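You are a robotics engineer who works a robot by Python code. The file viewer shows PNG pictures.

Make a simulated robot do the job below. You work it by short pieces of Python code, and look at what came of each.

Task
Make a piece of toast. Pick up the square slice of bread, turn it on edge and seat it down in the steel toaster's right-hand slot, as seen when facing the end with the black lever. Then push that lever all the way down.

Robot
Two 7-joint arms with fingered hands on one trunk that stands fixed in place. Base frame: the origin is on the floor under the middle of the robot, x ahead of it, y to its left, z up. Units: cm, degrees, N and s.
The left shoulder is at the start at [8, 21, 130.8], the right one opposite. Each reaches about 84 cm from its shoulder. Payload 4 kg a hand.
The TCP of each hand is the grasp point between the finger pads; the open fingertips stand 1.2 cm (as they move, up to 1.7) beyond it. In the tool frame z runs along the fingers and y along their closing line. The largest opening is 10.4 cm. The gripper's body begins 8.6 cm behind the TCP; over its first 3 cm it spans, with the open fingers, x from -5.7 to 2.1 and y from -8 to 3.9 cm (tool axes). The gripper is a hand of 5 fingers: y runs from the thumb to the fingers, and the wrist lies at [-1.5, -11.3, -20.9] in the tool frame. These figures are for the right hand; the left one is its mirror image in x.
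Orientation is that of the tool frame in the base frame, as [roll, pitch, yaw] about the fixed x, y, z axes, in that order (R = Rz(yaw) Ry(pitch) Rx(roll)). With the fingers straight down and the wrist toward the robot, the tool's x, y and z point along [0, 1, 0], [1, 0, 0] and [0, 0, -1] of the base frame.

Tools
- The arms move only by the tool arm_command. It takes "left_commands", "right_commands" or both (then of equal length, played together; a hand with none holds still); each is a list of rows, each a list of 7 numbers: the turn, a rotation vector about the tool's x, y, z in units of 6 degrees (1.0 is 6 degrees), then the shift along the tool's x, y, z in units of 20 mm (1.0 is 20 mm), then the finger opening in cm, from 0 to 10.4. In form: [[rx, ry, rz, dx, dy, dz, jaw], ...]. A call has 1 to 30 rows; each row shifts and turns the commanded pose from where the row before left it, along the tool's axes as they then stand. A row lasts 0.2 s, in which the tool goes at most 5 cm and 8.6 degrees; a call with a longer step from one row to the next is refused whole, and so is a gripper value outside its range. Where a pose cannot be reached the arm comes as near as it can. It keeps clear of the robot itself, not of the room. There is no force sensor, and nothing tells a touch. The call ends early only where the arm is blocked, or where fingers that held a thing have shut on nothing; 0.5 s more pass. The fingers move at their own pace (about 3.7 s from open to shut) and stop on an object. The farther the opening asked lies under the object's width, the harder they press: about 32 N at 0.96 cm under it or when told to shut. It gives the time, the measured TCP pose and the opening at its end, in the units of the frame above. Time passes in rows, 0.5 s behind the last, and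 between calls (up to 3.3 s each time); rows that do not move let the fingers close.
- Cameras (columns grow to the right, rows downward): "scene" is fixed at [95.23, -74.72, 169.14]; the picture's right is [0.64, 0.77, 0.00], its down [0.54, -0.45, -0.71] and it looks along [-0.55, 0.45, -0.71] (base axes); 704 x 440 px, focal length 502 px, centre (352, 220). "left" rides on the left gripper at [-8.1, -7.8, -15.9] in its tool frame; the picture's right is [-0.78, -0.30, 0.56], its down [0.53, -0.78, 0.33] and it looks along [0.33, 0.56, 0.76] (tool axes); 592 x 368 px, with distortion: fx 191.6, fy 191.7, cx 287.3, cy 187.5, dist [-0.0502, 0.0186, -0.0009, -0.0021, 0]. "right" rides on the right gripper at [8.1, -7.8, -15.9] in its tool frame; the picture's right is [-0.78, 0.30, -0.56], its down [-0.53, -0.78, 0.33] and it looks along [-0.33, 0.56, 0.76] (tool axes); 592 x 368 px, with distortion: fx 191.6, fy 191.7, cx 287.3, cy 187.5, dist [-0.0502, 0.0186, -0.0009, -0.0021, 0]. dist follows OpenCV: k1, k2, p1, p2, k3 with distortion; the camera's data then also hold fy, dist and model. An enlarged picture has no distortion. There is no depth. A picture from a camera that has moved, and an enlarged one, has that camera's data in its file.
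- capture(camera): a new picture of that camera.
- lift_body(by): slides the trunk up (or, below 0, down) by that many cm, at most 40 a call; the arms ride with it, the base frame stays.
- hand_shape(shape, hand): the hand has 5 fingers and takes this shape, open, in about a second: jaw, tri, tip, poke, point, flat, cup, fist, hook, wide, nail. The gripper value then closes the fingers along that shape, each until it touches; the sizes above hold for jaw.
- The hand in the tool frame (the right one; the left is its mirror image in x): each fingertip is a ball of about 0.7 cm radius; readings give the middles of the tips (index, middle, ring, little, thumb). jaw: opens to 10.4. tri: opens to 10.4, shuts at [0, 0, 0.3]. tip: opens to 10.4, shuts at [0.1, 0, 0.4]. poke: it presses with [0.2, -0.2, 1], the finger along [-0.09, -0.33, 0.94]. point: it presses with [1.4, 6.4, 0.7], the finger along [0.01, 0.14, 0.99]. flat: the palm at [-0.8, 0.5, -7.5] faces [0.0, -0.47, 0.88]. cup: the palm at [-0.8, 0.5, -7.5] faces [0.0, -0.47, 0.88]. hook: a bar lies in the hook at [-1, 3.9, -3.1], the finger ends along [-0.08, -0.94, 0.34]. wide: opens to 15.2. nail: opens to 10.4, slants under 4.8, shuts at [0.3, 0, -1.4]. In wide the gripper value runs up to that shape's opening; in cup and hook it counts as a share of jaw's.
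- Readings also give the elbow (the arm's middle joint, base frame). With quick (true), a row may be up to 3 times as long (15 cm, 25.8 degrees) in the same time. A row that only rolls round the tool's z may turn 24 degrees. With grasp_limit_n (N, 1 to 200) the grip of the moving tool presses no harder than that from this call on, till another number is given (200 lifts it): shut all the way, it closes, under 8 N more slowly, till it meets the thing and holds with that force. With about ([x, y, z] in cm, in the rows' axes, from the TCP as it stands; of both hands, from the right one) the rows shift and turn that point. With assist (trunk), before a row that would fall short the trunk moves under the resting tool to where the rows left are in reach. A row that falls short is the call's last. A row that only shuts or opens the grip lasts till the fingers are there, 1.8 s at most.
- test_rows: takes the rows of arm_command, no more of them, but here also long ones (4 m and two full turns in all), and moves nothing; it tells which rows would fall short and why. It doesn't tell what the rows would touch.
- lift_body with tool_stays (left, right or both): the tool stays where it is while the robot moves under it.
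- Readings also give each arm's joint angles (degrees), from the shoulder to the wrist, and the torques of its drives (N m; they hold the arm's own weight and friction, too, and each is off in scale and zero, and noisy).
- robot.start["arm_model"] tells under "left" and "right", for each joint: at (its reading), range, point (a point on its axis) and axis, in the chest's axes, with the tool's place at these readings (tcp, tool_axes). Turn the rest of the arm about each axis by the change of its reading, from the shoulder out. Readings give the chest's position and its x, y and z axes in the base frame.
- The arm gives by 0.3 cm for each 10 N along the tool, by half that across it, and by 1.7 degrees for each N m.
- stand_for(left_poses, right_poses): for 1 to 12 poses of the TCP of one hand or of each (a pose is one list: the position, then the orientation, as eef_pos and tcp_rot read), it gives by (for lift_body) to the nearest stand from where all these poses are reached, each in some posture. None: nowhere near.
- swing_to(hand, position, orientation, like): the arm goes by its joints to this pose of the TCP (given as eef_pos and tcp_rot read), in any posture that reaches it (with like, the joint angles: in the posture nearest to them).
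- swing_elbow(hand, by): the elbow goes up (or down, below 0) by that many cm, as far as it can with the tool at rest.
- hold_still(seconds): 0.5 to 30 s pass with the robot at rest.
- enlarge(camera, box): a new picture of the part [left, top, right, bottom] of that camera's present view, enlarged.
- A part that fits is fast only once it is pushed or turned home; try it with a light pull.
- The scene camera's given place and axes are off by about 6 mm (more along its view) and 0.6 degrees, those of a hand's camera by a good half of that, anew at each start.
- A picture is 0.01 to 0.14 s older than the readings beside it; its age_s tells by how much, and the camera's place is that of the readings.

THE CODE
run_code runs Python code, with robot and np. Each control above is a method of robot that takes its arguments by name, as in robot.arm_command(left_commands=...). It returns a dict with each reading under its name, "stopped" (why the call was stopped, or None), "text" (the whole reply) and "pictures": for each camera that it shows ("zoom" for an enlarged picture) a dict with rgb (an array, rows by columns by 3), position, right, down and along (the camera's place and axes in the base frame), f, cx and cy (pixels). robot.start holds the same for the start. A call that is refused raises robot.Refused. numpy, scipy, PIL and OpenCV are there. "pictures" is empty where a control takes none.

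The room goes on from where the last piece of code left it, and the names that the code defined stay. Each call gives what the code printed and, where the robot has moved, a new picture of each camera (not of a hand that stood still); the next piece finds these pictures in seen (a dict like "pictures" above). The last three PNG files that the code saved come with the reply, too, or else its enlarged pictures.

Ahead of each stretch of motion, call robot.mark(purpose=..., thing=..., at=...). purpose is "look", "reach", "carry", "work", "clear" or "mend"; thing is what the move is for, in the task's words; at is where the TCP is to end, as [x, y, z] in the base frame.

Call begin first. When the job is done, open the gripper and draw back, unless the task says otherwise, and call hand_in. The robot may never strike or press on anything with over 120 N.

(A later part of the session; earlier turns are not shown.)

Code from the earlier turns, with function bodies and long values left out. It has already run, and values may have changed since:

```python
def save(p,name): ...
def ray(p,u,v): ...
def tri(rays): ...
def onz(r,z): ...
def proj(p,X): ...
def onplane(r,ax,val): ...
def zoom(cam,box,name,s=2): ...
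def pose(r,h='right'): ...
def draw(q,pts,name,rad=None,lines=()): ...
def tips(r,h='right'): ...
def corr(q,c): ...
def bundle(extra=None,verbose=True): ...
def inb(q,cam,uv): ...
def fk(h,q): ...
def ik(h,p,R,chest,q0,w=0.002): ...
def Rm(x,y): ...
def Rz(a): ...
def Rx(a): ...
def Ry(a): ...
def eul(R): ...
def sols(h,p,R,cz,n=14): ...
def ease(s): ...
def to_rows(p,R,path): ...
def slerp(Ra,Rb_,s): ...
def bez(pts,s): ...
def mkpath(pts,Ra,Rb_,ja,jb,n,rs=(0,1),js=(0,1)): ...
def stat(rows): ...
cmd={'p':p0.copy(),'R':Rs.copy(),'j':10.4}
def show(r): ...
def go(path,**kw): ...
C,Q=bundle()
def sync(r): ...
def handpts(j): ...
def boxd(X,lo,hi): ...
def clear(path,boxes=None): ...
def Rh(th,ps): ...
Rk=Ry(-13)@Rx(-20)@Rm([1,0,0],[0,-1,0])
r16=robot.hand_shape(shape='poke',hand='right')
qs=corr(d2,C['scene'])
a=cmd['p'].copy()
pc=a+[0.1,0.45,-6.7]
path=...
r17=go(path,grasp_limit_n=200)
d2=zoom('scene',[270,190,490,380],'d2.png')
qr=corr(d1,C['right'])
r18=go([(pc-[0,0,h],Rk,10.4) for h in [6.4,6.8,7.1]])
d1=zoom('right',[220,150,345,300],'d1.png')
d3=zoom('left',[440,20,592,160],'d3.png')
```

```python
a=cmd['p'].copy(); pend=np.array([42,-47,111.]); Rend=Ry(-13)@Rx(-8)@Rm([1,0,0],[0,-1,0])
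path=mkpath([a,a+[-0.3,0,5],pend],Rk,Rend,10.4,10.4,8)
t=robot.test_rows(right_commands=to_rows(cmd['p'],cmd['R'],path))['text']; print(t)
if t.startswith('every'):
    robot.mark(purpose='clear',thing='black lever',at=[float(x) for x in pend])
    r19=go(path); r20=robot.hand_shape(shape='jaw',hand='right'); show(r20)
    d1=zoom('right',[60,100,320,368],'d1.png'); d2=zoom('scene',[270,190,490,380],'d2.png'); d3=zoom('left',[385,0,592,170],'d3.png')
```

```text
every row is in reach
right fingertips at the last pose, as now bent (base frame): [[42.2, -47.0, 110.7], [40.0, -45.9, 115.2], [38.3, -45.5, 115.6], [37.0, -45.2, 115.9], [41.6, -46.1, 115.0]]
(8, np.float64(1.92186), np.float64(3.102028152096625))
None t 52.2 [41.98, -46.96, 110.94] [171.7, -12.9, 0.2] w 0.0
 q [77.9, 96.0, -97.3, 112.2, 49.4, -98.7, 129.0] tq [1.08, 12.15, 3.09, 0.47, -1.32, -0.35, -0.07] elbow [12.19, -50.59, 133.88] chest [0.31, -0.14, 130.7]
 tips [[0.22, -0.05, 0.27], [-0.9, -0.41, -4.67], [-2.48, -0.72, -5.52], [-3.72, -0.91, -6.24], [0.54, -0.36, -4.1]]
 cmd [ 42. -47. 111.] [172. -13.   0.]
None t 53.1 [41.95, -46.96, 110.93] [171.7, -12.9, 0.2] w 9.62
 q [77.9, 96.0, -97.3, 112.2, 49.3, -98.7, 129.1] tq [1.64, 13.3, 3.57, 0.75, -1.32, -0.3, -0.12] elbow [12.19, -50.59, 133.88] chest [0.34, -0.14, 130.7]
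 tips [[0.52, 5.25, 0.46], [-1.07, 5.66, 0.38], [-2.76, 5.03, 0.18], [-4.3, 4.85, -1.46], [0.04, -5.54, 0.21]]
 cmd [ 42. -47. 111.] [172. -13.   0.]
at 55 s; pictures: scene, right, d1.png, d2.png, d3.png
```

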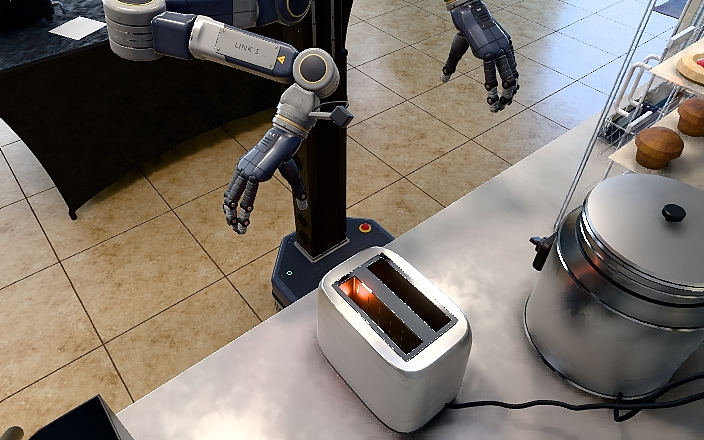

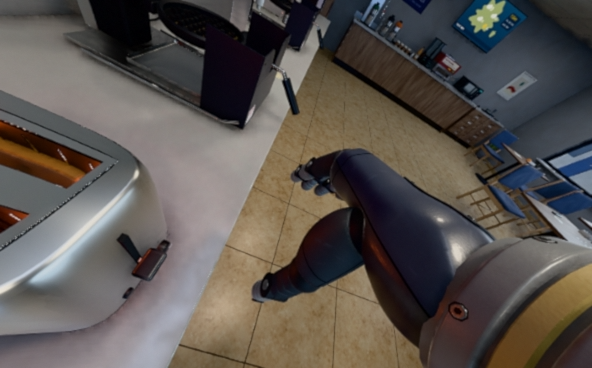

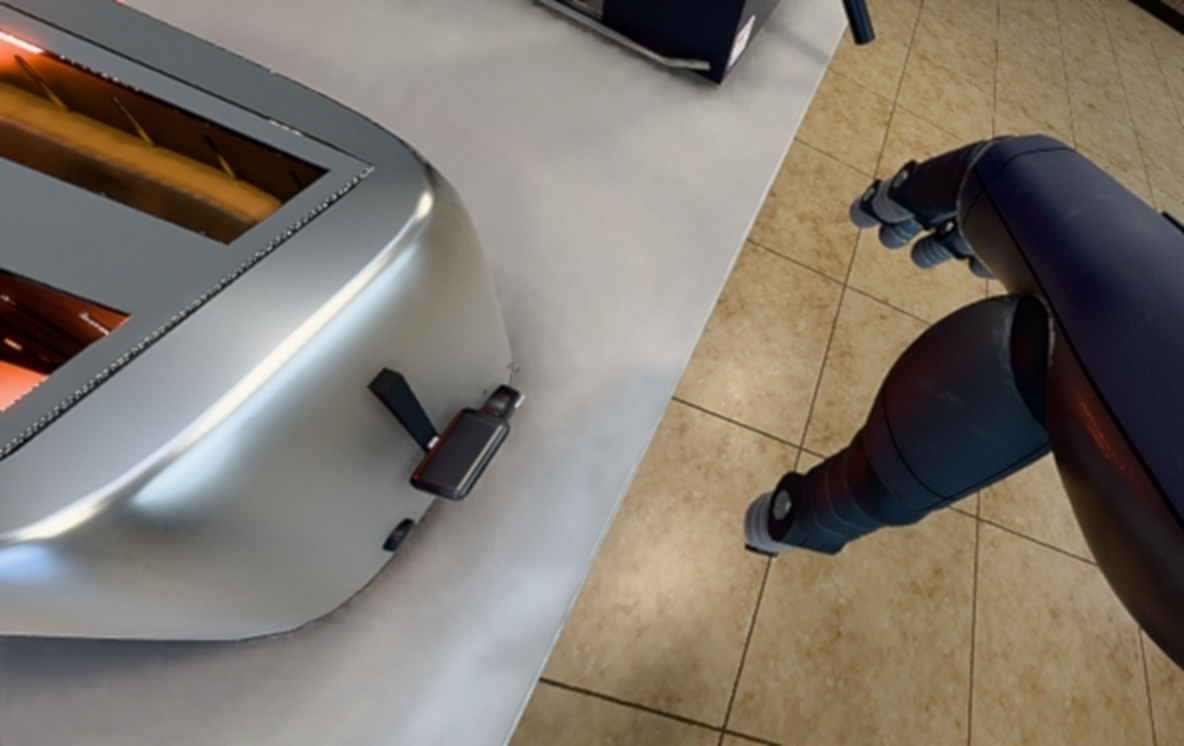

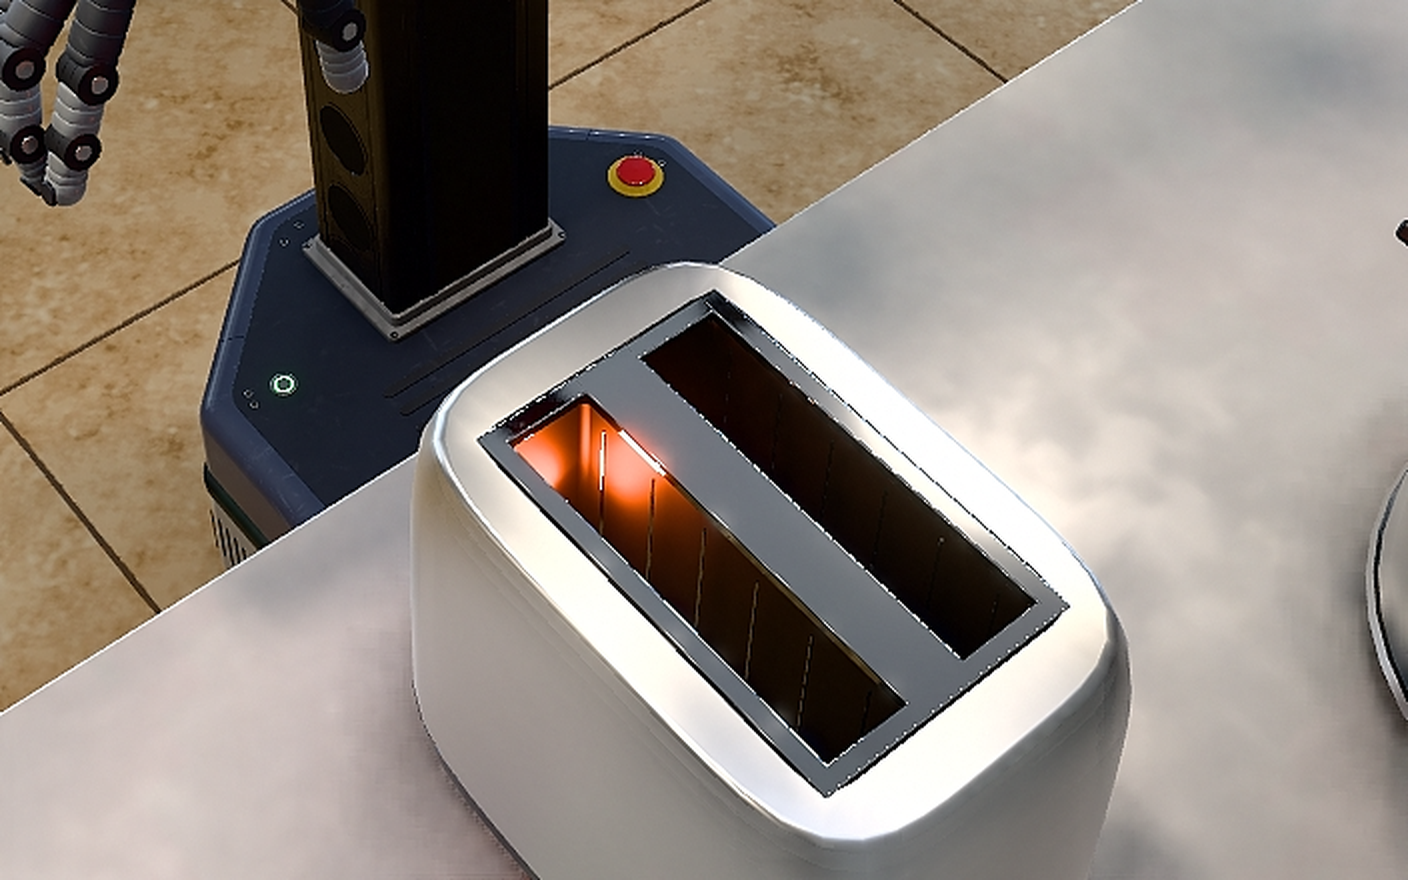

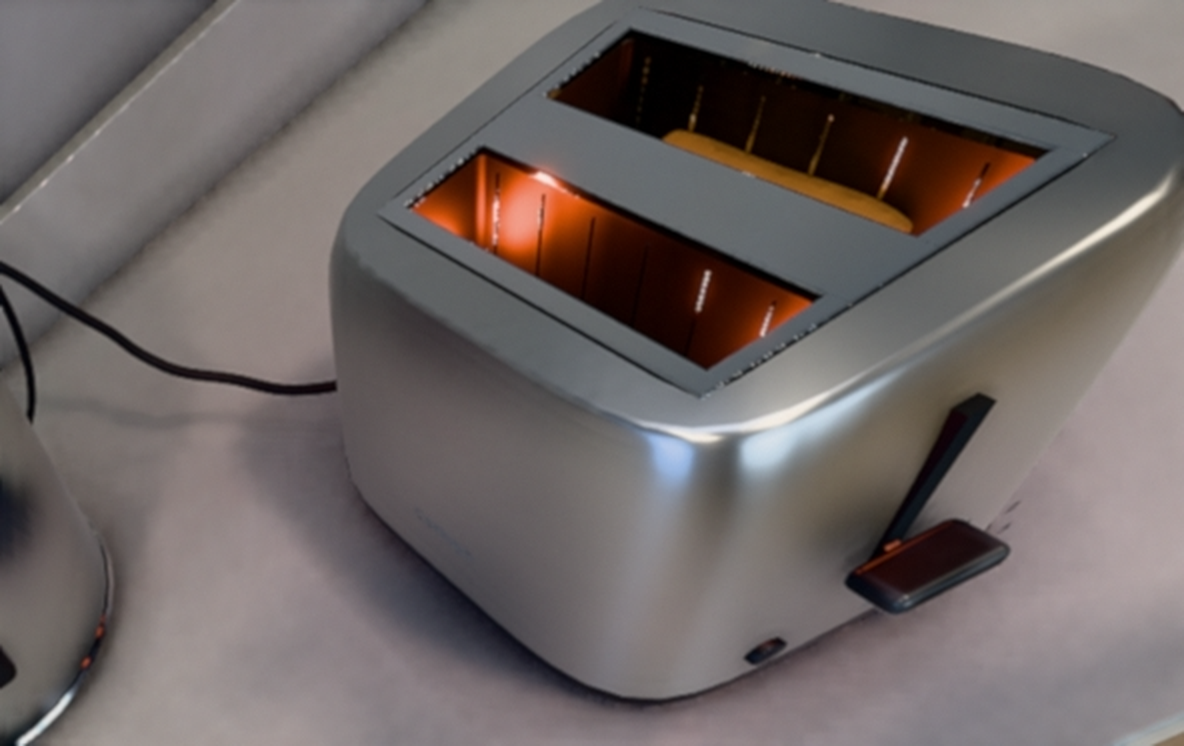

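Request:
hand_in()

```text
Handed in.
```

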